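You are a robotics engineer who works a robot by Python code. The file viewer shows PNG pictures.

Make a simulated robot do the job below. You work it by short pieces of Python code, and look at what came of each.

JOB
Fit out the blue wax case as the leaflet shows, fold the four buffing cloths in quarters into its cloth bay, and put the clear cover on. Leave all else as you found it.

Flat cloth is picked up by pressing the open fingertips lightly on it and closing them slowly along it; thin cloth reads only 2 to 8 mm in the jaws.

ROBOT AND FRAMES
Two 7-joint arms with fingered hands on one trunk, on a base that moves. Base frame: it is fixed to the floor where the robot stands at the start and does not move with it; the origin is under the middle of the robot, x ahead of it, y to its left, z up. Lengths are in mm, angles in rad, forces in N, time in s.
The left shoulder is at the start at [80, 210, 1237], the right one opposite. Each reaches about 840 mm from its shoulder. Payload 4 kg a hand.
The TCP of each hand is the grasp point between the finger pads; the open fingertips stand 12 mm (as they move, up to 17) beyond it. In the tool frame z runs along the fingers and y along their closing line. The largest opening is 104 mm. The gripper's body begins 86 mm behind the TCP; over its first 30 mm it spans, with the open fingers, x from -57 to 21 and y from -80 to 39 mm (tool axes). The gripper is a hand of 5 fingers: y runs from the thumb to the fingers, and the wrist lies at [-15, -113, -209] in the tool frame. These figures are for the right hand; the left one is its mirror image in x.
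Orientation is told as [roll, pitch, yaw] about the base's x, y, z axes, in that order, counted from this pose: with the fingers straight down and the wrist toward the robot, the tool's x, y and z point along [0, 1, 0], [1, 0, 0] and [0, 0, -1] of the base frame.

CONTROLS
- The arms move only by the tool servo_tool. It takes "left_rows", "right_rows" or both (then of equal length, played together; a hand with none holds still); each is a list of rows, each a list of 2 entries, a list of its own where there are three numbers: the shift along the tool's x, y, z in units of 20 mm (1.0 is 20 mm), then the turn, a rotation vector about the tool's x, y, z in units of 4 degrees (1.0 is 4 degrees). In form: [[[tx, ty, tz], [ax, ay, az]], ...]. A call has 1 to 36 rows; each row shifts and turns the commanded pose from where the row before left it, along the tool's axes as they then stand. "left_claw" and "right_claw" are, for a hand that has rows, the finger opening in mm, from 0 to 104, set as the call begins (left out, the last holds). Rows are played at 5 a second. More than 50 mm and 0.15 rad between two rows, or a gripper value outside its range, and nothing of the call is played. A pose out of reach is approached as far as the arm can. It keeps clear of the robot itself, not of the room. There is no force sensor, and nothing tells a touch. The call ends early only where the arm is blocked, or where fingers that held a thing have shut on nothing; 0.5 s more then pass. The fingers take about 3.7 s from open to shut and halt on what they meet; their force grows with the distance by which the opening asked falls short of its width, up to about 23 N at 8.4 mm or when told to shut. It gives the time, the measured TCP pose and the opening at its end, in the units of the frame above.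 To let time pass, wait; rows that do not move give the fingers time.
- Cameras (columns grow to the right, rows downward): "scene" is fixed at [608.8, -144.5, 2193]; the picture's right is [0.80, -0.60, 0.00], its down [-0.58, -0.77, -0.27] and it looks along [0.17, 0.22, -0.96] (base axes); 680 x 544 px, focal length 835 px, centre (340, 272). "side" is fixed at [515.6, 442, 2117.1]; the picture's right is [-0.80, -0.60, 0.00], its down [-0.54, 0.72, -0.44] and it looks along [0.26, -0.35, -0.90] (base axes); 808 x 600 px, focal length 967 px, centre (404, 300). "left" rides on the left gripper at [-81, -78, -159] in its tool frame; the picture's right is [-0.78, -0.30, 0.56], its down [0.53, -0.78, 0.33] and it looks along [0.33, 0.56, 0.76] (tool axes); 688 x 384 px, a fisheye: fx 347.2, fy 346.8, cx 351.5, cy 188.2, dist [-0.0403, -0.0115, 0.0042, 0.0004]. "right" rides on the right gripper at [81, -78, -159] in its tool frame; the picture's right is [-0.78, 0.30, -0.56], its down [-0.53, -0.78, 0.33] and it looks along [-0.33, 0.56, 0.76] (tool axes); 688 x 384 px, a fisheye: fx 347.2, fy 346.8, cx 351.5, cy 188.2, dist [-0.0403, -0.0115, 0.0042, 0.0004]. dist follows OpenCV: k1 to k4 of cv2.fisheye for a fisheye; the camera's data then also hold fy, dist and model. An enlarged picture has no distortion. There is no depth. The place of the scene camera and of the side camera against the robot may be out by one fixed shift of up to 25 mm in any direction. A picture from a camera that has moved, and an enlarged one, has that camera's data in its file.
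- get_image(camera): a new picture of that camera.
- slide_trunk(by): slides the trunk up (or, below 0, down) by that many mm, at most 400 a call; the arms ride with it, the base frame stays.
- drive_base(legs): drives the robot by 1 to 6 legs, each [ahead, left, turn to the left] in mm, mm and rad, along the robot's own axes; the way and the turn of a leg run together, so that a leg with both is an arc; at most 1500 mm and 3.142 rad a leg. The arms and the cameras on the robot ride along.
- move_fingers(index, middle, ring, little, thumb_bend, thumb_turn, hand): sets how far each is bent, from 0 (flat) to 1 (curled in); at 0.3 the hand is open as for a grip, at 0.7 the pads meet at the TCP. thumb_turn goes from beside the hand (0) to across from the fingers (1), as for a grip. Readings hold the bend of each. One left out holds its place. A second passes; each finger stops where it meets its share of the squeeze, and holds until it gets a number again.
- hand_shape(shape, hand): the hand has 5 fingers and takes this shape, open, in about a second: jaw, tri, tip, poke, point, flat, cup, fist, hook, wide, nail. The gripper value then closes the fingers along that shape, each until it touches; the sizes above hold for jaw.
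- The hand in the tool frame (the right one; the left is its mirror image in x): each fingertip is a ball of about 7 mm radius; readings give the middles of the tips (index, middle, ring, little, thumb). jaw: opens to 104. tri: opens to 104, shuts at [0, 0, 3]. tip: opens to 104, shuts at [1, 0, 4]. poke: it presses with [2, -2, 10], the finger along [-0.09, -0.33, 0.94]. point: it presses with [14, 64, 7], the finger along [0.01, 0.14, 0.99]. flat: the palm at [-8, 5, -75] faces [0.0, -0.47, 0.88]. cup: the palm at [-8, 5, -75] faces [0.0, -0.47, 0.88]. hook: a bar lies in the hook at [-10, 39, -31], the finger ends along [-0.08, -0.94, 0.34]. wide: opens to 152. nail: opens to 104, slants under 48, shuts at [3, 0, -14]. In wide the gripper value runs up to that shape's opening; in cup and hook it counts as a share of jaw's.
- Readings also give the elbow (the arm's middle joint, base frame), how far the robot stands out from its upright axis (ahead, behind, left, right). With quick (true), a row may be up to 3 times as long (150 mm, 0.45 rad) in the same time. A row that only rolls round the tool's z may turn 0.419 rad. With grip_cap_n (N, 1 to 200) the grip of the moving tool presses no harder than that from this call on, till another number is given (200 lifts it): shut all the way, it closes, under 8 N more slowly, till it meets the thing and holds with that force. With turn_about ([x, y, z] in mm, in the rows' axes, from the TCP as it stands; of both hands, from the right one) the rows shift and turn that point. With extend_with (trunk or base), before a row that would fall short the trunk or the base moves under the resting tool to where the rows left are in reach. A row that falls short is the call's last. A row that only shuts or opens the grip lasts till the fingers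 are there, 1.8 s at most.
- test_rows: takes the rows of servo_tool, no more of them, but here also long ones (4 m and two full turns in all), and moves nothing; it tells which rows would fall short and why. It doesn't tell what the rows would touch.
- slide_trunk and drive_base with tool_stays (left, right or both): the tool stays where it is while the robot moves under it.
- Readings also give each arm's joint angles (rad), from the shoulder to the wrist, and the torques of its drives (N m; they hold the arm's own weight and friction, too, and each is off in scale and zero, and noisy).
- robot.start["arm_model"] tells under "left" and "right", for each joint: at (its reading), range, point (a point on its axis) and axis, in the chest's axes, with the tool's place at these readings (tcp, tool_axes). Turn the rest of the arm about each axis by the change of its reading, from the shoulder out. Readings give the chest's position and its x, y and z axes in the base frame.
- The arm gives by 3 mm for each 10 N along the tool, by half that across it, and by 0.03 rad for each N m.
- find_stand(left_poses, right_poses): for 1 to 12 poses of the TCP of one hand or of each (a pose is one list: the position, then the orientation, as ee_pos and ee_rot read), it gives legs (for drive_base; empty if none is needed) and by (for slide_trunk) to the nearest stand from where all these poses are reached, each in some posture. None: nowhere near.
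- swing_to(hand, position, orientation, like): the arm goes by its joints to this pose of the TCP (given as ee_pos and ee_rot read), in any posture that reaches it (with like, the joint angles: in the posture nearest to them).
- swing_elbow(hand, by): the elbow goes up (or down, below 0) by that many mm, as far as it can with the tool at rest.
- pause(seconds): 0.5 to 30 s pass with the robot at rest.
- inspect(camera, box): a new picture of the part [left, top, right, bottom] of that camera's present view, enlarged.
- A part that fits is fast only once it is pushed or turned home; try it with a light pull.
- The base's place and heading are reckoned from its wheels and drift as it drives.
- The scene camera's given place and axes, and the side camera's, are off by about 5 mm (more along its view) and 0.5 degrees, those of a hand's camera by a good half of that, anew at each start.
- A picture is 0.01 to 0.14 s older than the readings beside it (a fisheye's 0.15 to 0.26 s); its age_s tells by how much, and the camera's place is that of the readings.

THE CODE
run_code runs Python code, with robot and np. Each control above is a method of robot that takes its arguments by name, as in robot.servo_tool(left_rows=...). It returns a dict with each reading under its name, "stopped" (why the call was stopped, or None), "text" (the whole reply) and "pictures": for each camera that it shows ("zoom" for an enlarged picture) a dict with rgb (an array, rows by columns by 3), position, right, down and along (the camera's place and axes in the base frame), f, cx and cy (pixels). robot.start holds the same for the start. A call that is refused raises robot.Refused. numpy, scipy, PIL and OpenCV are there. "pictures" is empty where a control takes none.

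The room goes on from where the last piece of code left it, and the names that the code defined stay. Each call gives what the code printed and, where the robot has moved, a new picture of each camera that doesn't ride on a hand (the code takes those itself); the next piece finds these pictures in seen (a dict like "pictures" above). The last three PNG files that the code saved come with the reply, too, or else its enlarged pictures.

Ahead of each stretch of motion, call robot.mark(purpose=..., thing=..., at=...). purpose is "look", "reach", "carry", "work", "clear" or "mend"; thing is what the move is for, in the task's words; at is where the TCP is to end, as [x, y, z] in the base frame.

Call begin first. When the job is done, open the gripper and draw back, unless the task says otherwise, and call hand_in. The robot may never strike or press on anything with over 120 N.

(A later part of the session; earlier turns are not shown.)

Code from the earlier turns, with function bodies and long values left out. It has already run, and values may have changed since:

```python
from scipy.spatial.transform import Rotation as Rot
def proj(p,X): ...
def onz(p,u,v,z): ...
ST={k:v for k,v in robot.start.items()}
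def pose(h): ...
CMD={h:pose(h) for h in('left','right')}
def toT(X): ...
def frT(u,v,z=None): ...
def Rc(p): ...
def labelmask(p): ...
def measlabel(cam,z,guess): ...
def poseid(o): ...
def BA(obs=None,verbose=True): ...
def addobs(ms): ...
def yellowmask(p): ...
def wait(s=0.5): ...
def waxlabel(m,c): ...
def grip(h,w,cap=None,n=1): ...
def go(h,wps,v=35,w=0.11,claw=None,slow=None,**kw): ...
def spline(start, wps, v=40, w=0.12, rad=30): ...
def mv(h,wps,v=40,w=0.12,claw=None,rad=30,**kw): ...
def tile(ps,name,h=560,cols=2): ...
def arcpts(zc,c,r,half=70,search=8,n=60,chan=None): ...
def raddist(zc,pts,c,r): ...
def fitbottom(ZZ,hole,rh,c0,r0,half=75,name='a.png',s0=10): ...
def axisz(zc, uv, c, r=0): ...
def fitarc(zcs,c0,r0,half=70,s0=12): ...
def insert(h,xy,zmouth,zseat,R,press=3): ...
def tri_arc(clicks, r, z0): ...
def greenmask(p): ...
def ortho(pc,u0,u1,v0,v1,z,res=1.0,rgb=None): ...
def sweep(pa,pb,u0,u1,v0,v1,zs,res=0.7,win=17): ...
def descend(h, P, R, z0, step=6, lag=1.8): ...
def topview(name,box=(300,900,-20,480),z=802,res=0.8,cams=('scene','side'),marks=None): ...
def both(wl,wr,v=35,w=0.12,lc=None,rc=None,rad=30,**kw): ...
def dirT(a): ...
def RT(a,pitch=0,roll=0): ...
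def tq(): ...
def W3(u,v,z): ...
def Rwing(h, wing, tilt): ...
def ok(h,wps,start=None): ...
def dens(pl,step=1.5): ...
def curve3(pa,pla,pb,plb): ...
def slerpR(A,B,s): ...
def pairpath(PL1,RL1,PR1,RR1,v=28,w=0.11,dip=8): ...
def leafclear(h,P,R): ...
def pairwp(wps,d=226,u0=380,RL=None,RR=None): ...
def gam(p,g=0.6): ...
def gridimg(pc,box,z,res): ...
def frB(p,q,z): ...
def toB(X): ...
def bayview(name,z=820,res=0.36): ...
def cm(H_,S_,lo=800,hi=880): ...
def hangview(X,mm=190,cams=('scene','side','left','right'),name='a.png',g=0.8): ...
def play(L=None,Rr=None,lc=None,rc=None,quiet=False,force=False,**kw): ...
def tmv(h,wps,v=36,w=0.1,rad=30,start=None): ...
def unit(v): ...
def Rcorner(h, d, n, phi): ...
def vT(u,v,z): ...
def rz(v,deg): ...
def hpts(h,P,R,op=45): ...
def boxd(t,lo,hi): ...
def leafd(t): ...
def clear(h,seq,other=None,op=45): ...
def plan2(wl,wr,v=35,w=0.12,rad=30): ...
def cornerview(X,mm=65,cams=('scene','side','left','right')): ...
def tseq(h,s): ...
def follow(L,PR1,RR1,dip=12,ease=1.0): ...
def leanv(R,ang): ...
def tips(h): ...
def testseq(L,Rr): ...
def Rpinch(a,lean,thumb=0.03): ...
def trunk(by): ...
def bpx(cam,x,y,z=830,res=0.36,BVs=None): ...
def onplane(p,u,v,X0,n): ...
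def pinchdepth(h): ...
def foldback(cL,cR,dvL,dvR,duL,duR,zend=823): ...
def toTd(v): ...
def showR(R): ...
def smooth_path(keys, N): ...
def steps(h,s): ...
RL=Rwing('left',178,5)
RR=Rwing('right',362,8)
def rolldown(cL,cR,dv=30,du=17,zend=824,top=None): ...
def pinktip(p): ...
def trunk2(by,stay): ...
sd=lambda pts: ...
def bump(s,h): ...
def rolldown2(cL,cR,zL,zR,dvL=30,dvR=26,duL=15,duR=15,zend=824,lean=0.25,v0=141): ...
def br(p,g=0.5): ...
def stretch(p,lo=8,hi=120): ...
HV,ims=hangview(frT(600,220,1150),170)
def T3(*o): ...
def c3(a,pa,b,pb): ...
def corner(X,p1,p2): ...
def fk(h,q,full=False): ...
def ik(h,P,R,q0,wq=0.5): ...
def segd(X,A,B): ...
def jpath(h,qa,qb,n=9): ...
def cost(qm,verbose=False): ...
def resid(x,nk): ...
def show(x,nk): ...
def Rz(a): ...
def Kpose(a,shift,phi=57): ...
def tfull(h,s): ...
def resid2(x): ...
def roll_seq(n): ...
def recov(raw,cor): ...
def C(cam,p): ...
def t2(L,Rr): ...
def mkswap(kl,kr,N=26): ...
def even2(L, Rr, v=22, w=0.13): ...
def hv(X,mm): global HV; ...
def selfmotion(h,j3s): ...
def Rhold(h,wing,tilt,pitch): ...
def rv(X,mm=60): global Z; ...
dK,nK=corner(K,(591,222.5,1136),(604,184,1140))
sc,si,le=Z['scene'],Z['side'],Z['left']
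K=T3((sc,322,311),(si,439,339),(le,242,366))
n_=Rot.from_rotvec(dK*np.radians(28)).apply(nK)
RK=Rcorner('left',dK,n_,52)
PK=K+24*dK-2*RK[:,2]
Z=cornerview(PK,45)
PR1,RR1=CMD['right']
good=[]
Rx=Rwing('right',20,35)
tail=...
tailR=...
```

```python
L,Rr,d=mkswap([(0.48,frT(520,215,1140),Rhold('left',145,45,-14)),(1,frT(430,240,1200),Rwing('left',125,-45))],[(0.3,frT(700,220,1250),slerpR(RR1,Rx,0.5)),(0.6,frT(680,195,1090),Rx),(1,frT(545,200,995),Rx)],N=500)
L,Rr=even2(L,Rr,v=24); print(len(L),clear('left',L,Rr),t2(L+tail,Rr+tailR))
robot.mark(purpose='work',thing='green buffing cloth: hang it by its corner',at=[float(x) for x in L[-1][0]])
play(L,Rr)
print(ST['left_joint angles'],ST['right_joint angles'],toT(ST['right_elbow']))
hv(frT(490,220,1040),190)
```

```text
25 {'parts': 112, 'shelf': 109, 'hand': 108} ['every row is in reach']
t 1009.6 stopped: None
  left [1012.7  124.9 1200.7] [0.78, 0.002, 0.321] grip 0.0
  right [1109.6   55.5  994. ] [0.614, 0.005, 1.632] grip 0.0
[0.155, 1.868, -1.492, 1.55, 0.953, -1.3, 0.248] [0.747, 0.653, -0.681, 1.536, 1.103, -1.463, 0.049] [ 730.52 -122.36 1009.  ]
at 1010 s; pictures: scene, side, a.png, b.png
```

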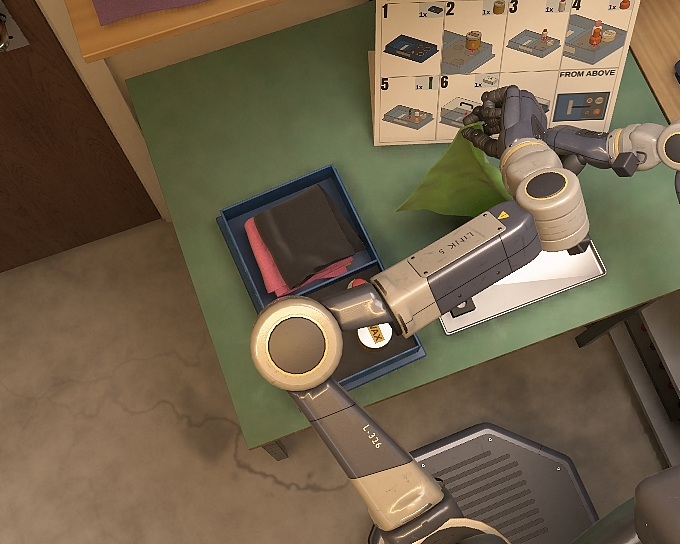

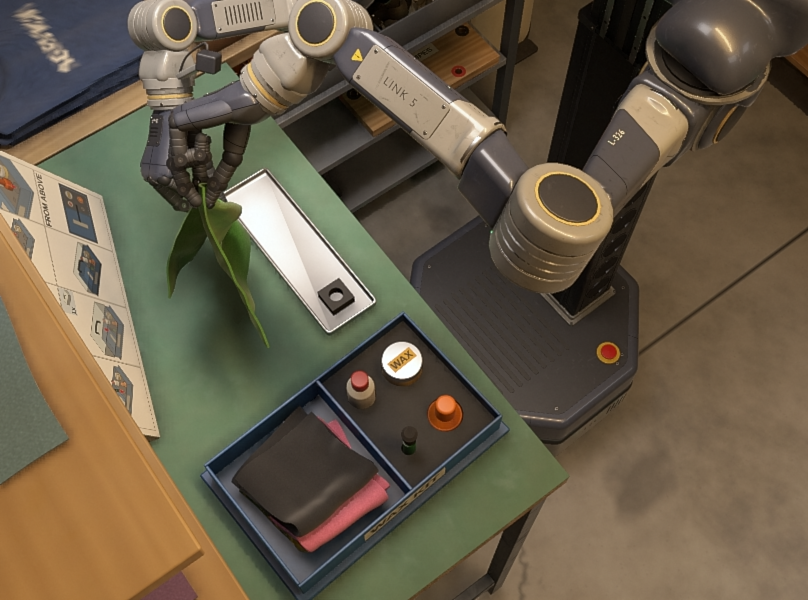

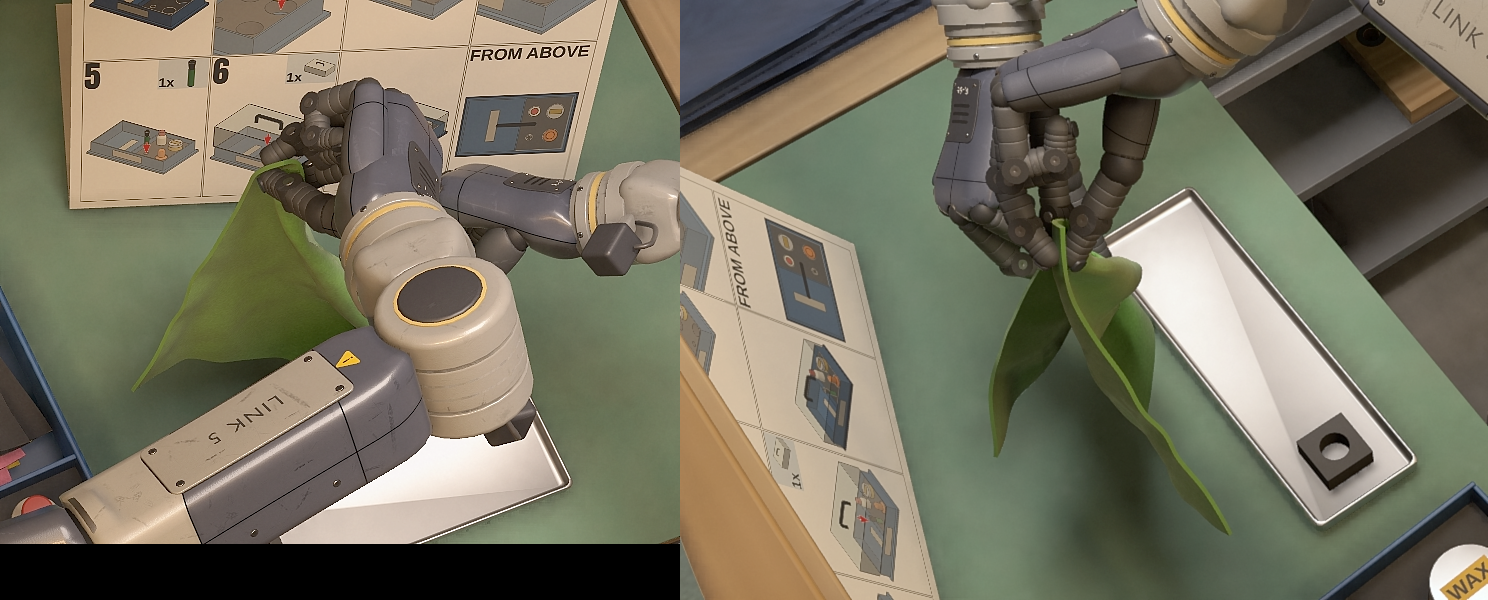

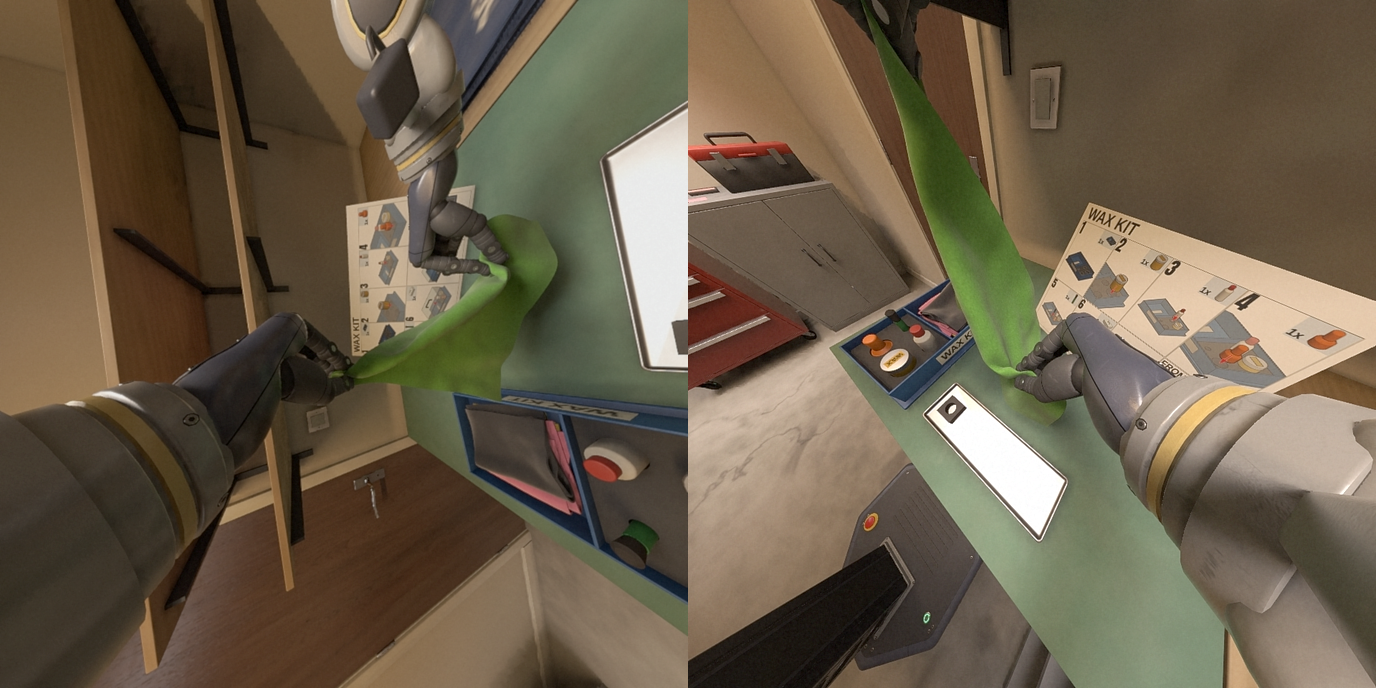

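```python
PS,RS=frT(640,200,1000),Rwing('right',8,60)
robot.mark(purpose='clear',thing='green buffing cloth',at=[float(x) for x in PS])
grip('right',40,n=1)
mv('right',[(PS,RS)],v=22)
wait(3)
print(ST['right_joint angles'],toT(ST['right_elbow']))
hv(frT(440,240,1000),160)
```

```text
t 1011.1 None grip 40.7 [[7.7, 26.7, 3.8], [-8.0, 26.3, 4.1], [-24.2, -7.6, -56.4], [-36.2, -7.3, -61.9], [-0.5, -29.3, 2.7]]
t 1012.9 stopped: None
  right [1200.9   28.4  999.1] [1.047, 0.007, 1.422] grip 40.7
[0.901, 0.592, -0.464, 1.297, 1.389, -1.527, -0.03] [ 731.8  -151.19  998.  ]
at 1016 s; pictures: scene, side, a.png, b.png
```

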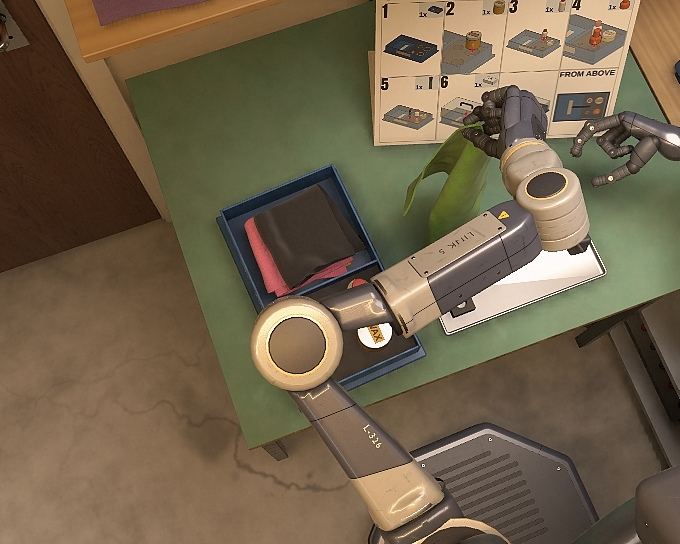

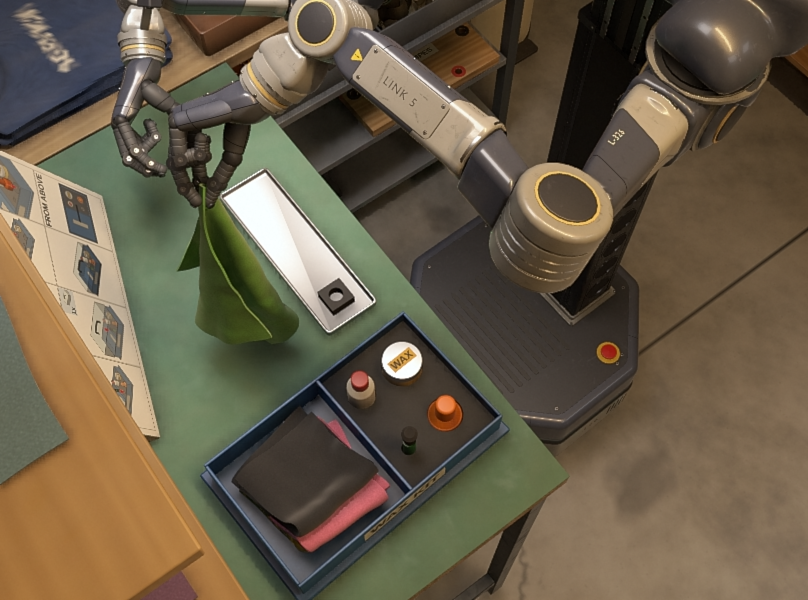

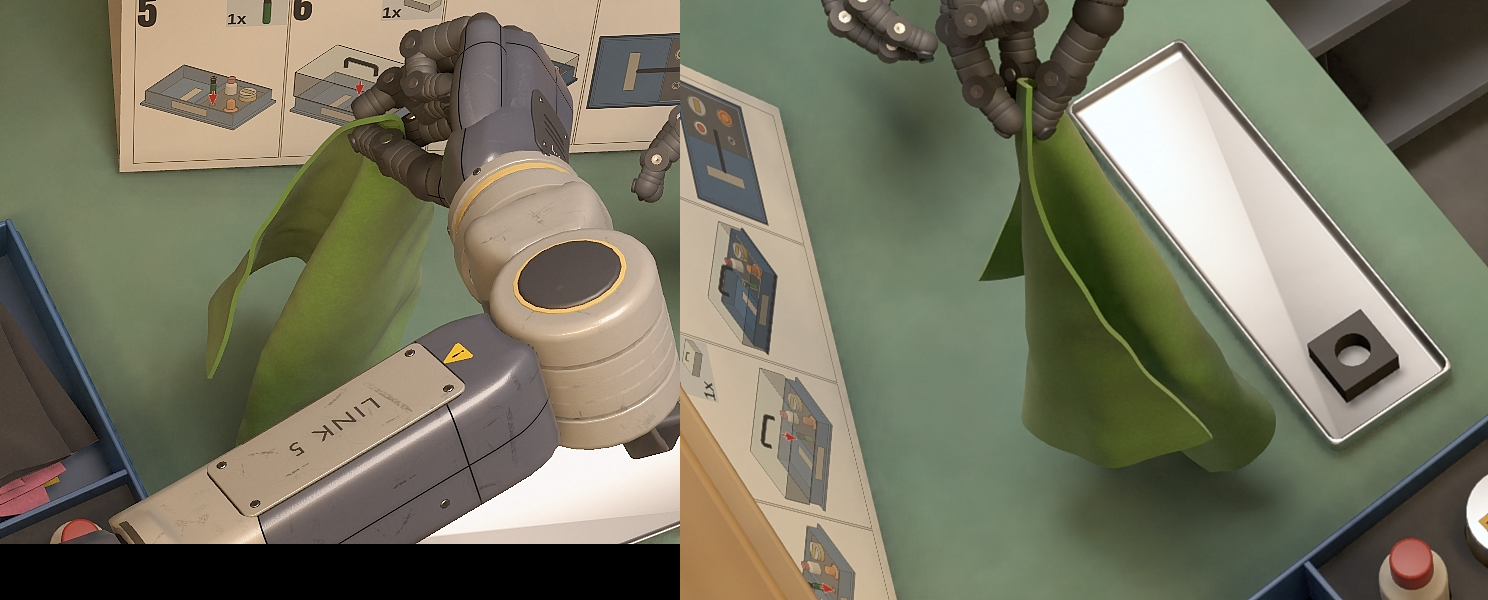

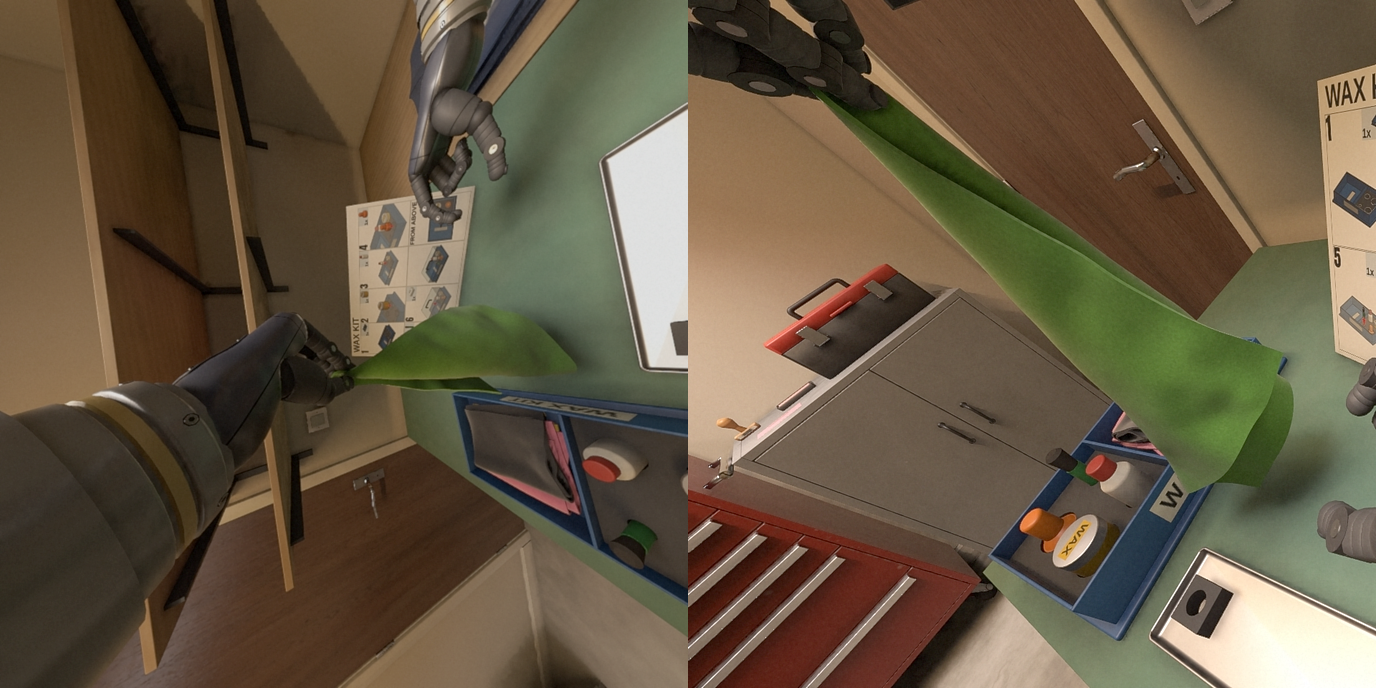

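```python
sc,si,le,ri=[HV[k] for k in('scene','side','left','right')]
Wn=T3((si,299,281),(ri,596,353)); Wa=T3((sc,210,378),(si,532,436))
nl=c3(si,[(315,279),(330,277),(343,276)],ri,[(596,353),(580,380),(565,408),(548,440),(532,470),(515,490)])
nu=c3(si,[(307,262),(320,235),(332,205),(340,180)],ri,[(596,353),(560,342),(510,328),(470,305),(420,272),(370,240),(320,205)])
print(toT(Wn)-toT(CMD['left'][0]))
```

```text
[504.6 280.2 968. ] [5.4 5.4]
[355.5 220.8 952.1] [1.1 1.1]
[([501.0, 267.0, 963.0], np.float64(0.3)), ([498.0, 259.0, 960.0], np.float64(0.5)), ([496.0, 253.0, 958.0], np.float64(0.1))]
[([490.0, 270.0, 1001.0], np.float64(0.1)), ([488.0, 258.0, 1021.0], np.float64(0.0)), ([475.0, 250.0, 1062.0], np.float64(0.0)), ([460.0, 245.0, 1101.0], np.float64(0.0))]
[  74.59   40.22 -232.  ]
at 1016 s; pictures: none, as the robot has not moved
```

```python
PLp,Rp=frT(425,255,1163),Rwing('left',65,-45)
L,Rr=plan2([(PLp,Rp)],[(frT(605,218,975),Rwing('right',10,65))],v=10,w=0.065,rad=10)
robot.mark(purpose='reach',thing='second corner of the green buffing cloth',at=[float(x) for x in frT(490,210,940)])
play(L,Rr,rc=36); wait(3)
rv(frT(490,212,955),80)
```

```text
18 rows True L {} R {'leaf': 114}
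t 1024.2 stopped: None
  left [1012.3  140.5 1163.7] [0.785, 0.002, -0.719] grip 0.0
  right [1172.1   55.9  973.9] [1.134, 0.007, 1.456] grip 37.3
at 1027 s; pictures: scene, side, a.png
```

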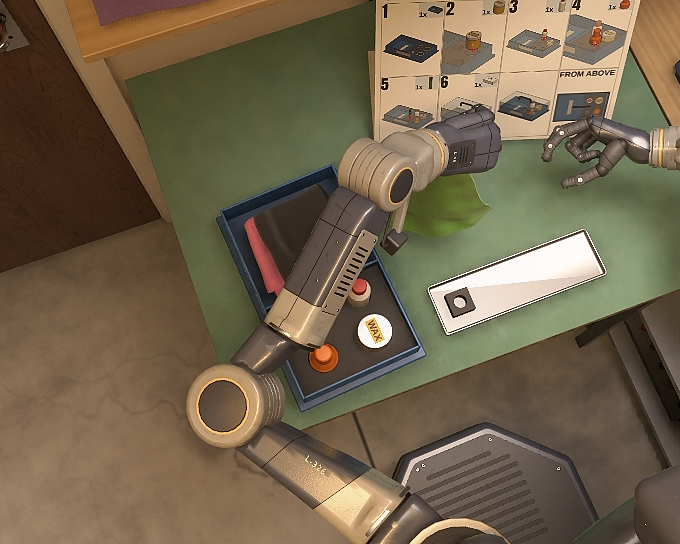

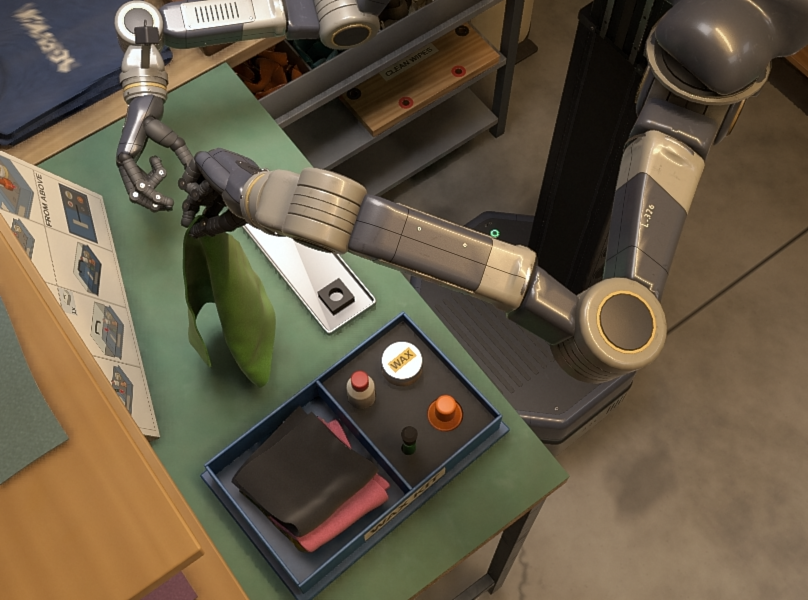

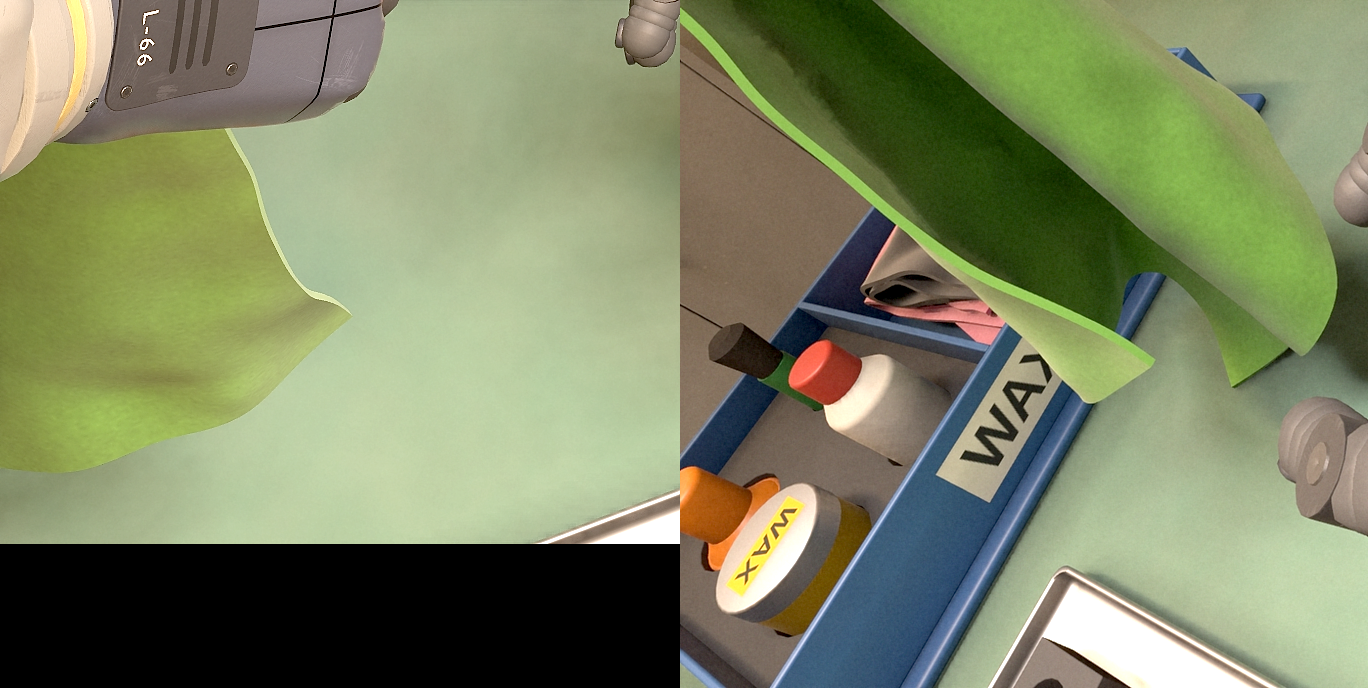

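```python
sc,ri=Z['scene'],Z['right']
Wn=T3((sc,351,315),(ri,474,363))
nu=c3(ri,[(450,347),(420,330),(380,313),(340,297),(300,278)],sc,[(350,313),(335,302),(312,294),(295,277),(280,252),(265,218),(255,185),(243,155)])
nl=c3(sc,[(330,333),(305,355),(280,380),(255,404)],ri,[(474,365),(455,377),(435,391),(418,401),(408,402)])
dW,nW=corner(Wn,nu[2],nl[1])
wait(1); rv(Wn,55)
for c in Z: print(c,proj(Z[c],Wn).round())
```

```text
[495.5 208.5 928. ] [0.8 0.8]
[([491.0, 210.0, 935.0], np.float64(0.1)), ([486.0, 209.0, 944.0], np.float64(0.0)), ([481.0, 208.0, 955.0], np.float64(0.0)), ([477.0, 206.0, 966.0], np.float64(0.1)), ([472.0, 204.0, 977.0], np.float64(0.1))]
[([488.0, 205.0, 925.0], np.float64(0.1)), ([480.0, 203.0, 921.0], np.float64(0.1)), ([471.0, 199.0, 917.0], np.float64(0.1)), ([462.0, 195.0, 914.0], np.float64(0.0))]
d [-0.91 -0.24  0.34] n [-0.3   0.95 -0.12] ang 87.0
scene [342. 274.]
right [383. 312.]
at 1028 s; pictures: scene, side, a.png
```

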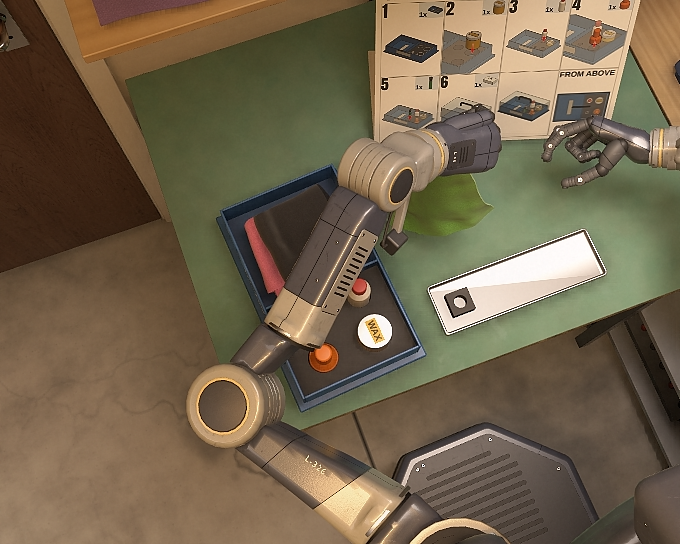

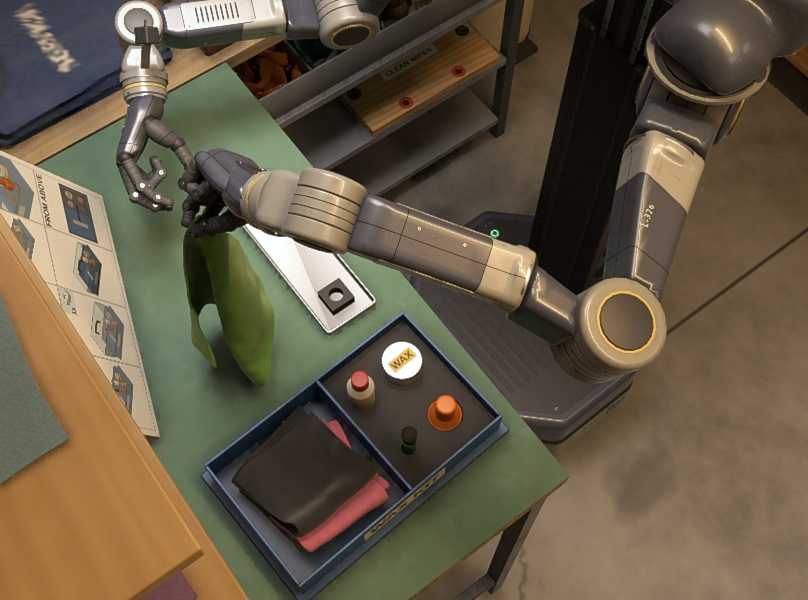

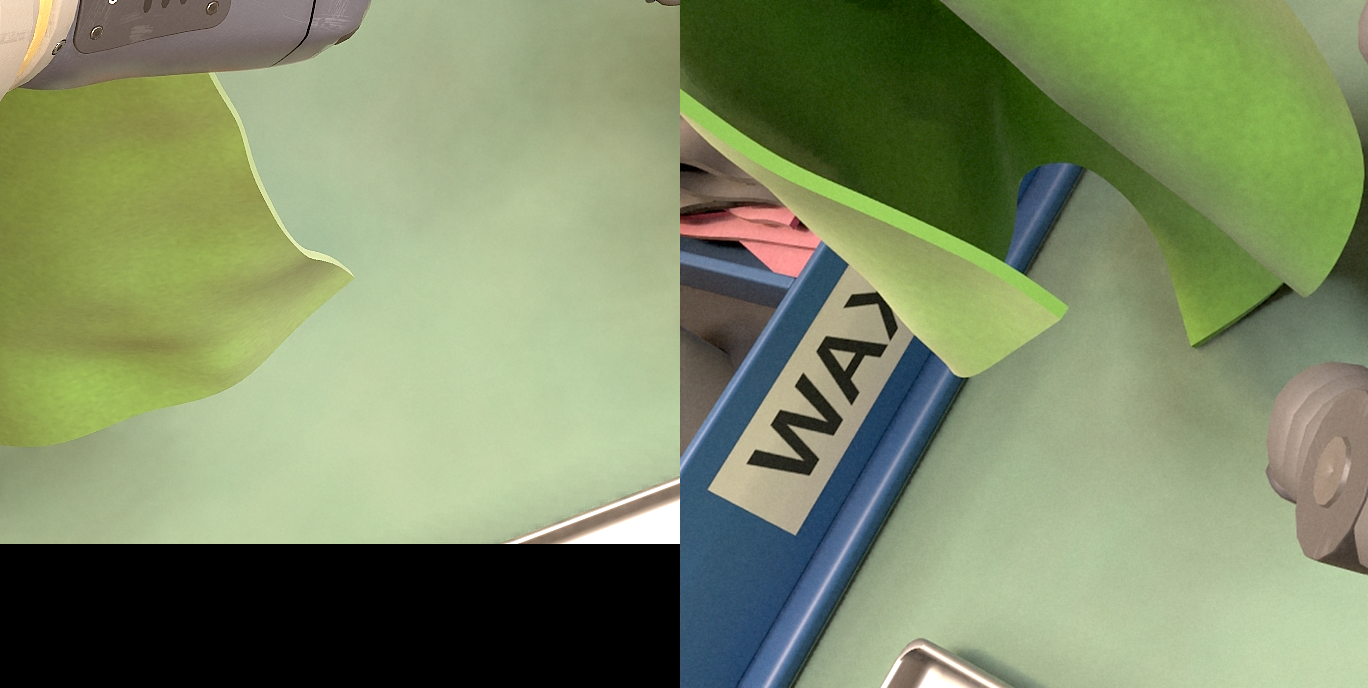

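```python
sc,ri=Z['scene'],Z['right']
W2=T3((sc,353,277),(ri,385,312)); Wm=(Wn+W2)/2
RW=Rcorner('right',dW,nW,45); PW=Wm+23.5*dW-3*RW[:,2]
print(showR(RW),toT(PW),tmv('right',[(PW-55*RW[:,2],RW),(PW,RW)]),clear('right',[(PW-55*RW[:,2],RW),(PW,RW)],[CMD['left']]))
robot.mark(purpose='reach',thing='second corner of the green buffing cloth',at=[float(x) for x in PW])
mv('right',[(PW-55*RW[:,2],RW),(PW,RW)],v=17,w=0.1,claw=32,rad=20)
rv(PW,50); tips('right')
```

```text
[497.7 207.4 929. ] [0.9 0.9]
[[-0.44, -0.02, 0.9], [-0.3, 0.95, -0.12], [-0.85, -0.32, -0.42]] [477.81 203.23 937.69] ok {'table': 103, 'tray': 107, 'leaf': 117}
t 1031.2 stopped: None
  right [1046.5   77.7  936.6] [1.134, 0.128, 1.592] grip 33.1
right [476.19 204.34 936.6 ] cmd z 937.7 grip 33.1 [[461.8, 224.2, 939.9], [469.7, 225.5, 923.4], [481.3, 180.4, 938.1]]
at 1031 s; pictures: scene, side, a.png
```

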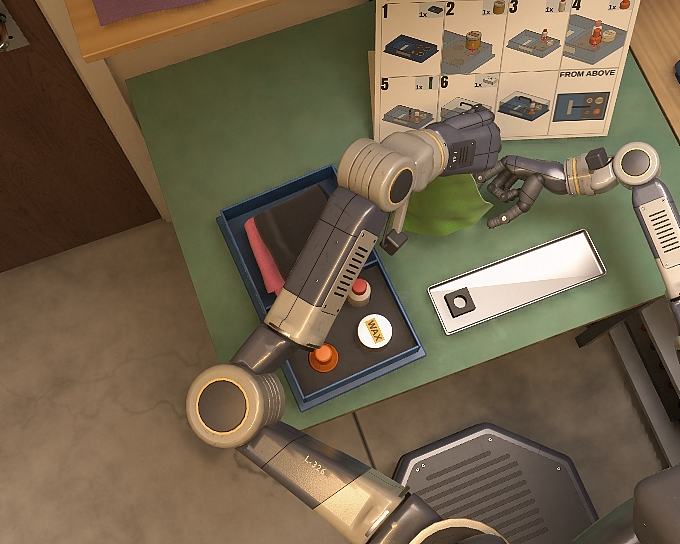

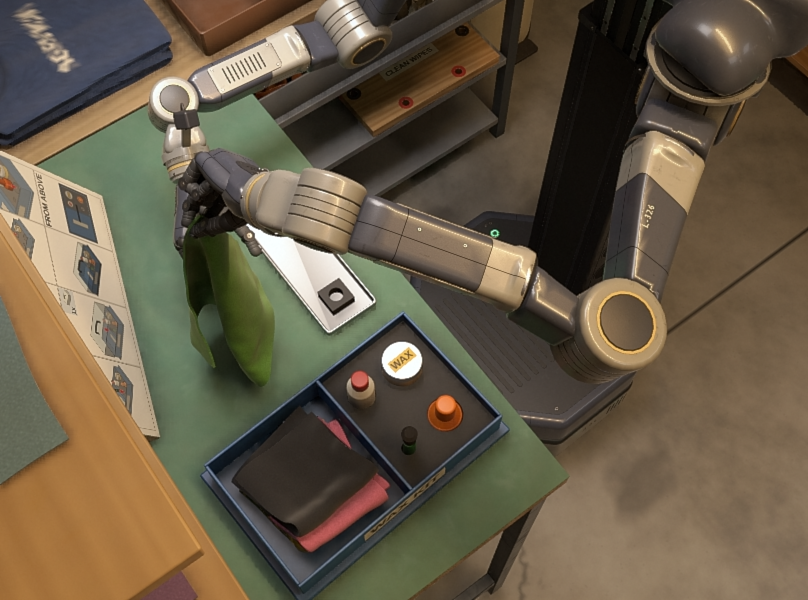

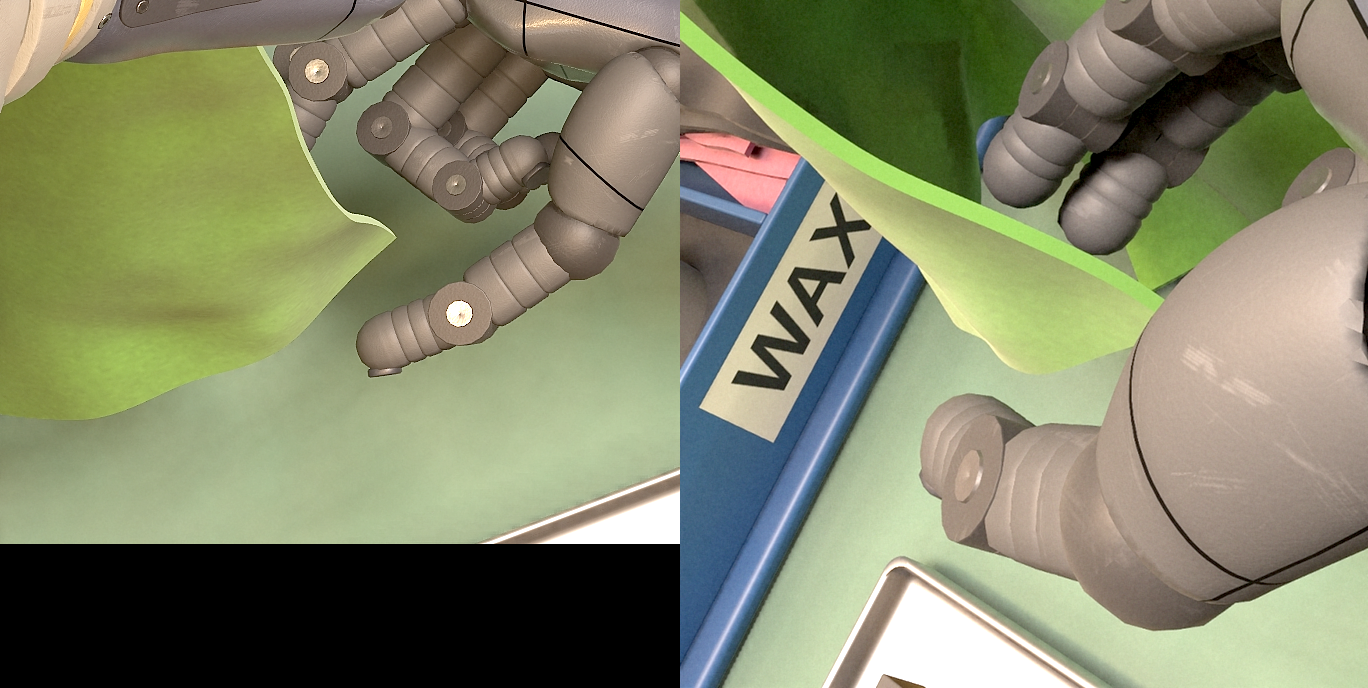

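```python
grip('right',0,cap=10,n=2)
rv(PW,50); tips('right')
print(np.linalg.norm(pose('left')[0]-pose('right')[0]))
L,Rr=pairpath(frT(366,156,1098),RL,frT(606,156,1098),RR,v=22,w=0.1,dip=8)
L,Rr=bump(L,34),bump(Rr,34)
print(len(L),t2(L,Rr),clear('left',L,Rr),clear('right',Rr),[round(np.linalg.norm(a[0]-b[0])) for a,b in zip(L,Rr)][::2],steps('left',L),steps('right',Rr))
```

```text
t 1033.9 None grip 0.0 [[10.1, 1.6, 3.9], [-10.2, 1.8, 5.4], [-25.4, -6.6, -62.4], [-35.6, -6.9, -68.6], [1.2, -10.0, 4.1]]
right [476.19 204.34 936.7 ] cmd z 937.7 grip 0.0 [[468.0, 204.4, 943.9], [475.5, 204.5, 925.0], [475.2, 193.5, 937.3]]
238.2691755137454
22 ['every row is in reach'] {'hand': 68} {'table': 108, 'tray': 110} [237, 235, 233, 231, 231, 231, 231, 233, 234, 237, 239] (np.float64(9.3), np.float64(0.1)) (np.float64(13.7), np.float64(0.048))
at 1034 s; pictures: scene, side, a.png
```

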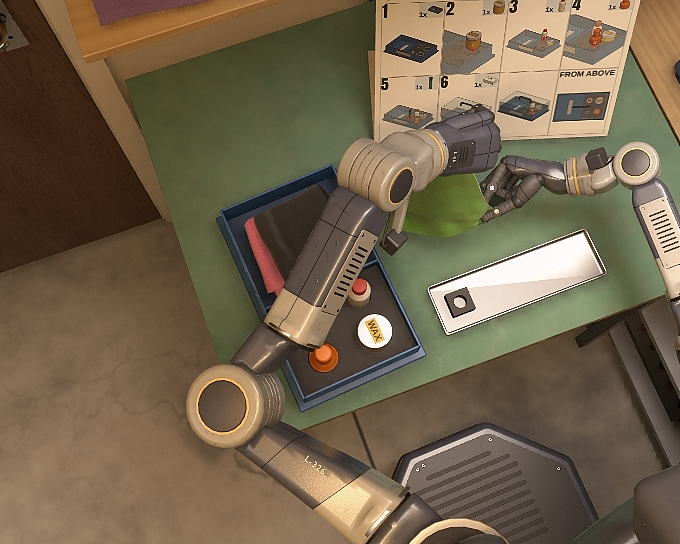

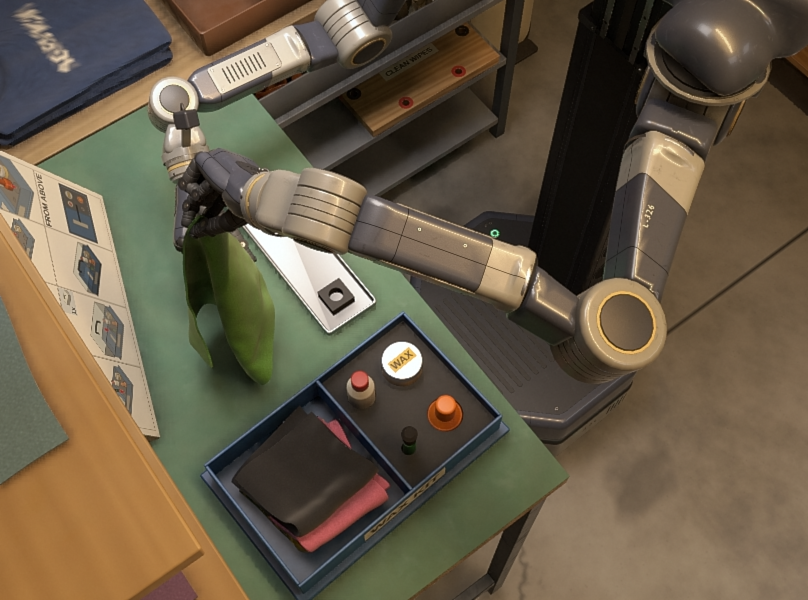

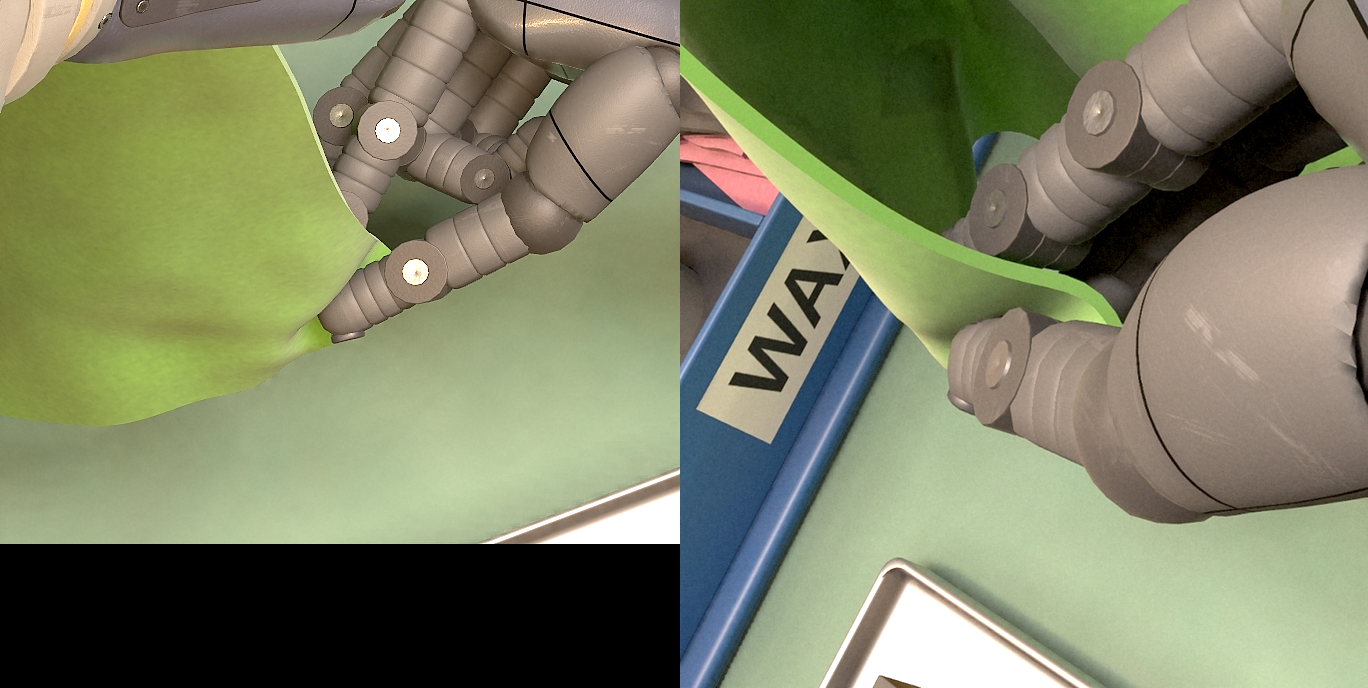

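```python
robot.mark(purpose='work',thing='green buffing cloth: spread it by two corners',at=[float(x) for x in L[-1][0]])
play(L,Rr); wait(3)
print(ST['left_joint angles'],ST['right_joint angles'],toT(ST['right_elbow']))
hv(frT(486,165,940),180)
```

```text
t 1038.7 stopped: None
  left [ 927.8   61.9 1098.2] [-0.087, 0.0, 1.25] grip 0.0
  right [1155.9   -3.3 1097.4] [0.14, 0.007, 1.323] grip 0.0
[0.461, 1.721, -1.492, 1.848, 1.115, -1.386, 1.408] [0.775, 0.911, -0.719, 1.986, 0.75, -1.864, 0.504] [ 773.22  -83.55 1061.  ]
at 1042 s; pictures: scene, side, a.png, b.png
```

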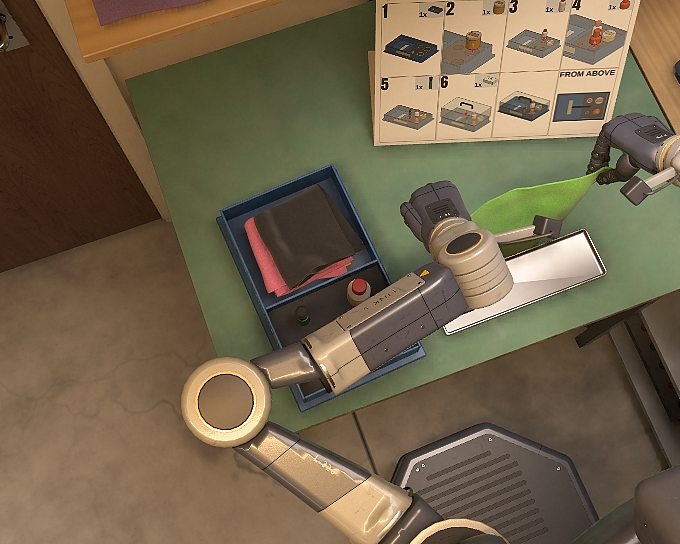

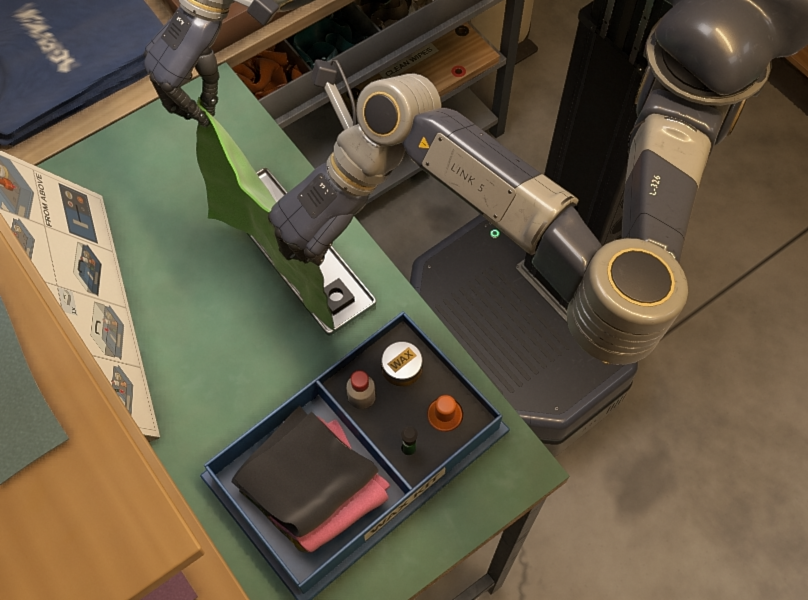

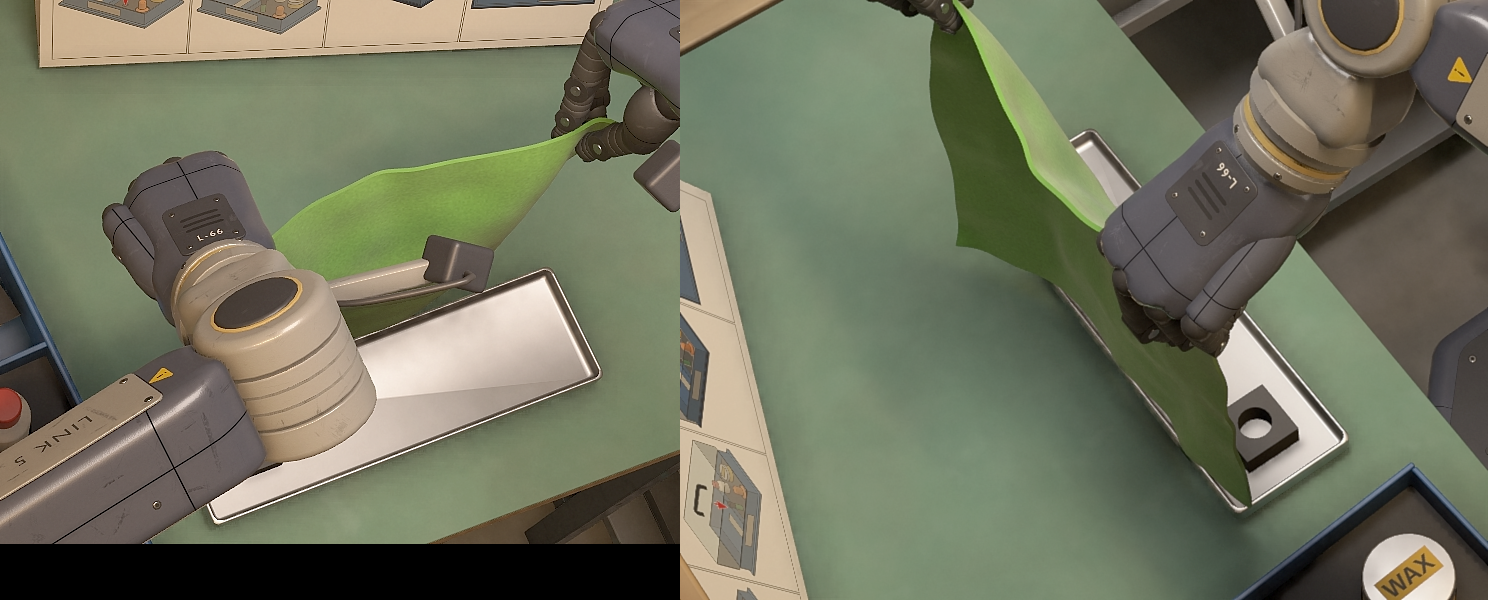

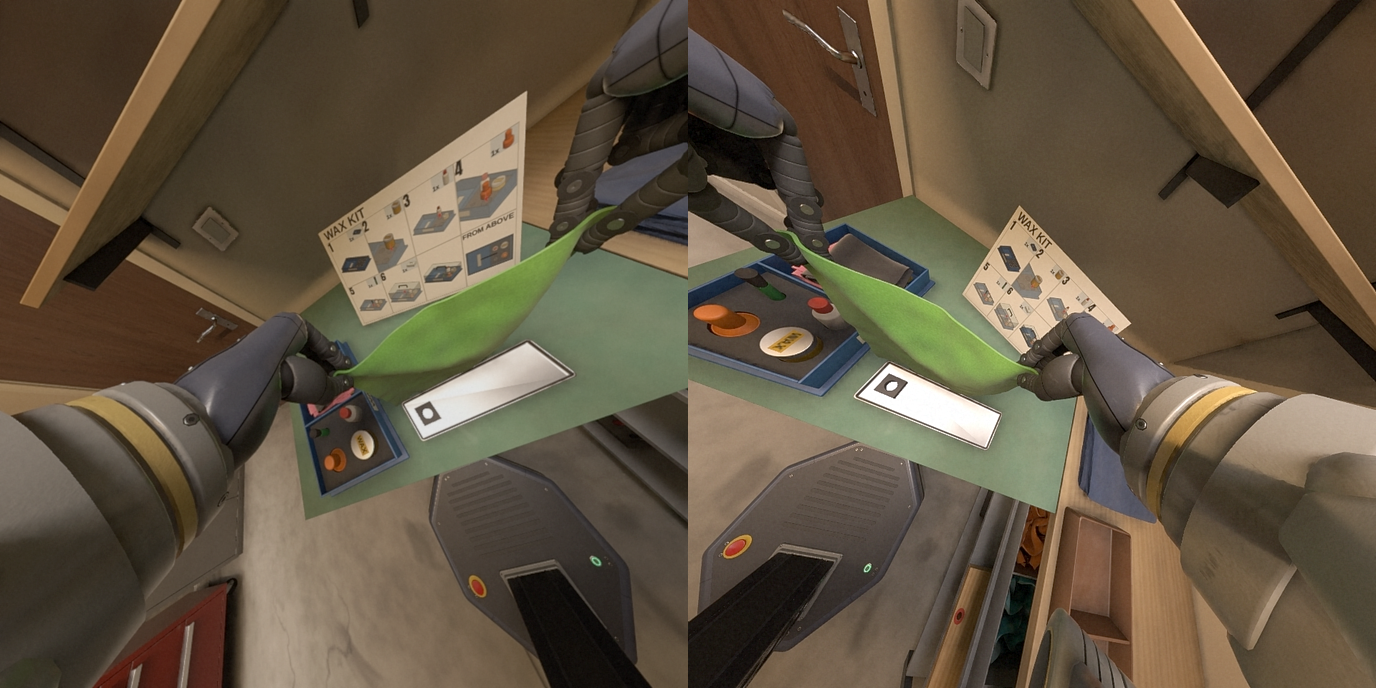

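```python
print(toT(onz(HV['side'],277,246,838)),toT(onz(HV['side'],570,506,838)))
wl=[(frT(366,v,z),RL) for v,z in((186,1080),(198,1063),(219,1051),(243,1028))]
wr=[(frT(606,v,z),RR) for v,z in((168,1080),(182,1063),(220,1051),(247,1028))]
L,Rr=plan2(wl,wr,v=13,w=0.1,rad=10)
robot.mark(purpose='work',thing='green buffing cloth: lay it on the table',at=[float(x) for x in L[-1][0]])
play(L,Rr)
hv(frT(486,205,850),170)
```

```text
[627.8  189.76 838.  ] [360.39 140.49 838.  ]
11 rows True L {'hand': 68} R {}
t 1044.3 stopped: None
  left [ 952.4  145.7 1028.2] [-0.085, -0.002, 1.248] grip 0.0
  right [1182.    84.3 1026.8] [0.138, 0.005, 1.325] grip 0.0
at 1045 s; pictures: scene, side, a.png, b.png
```

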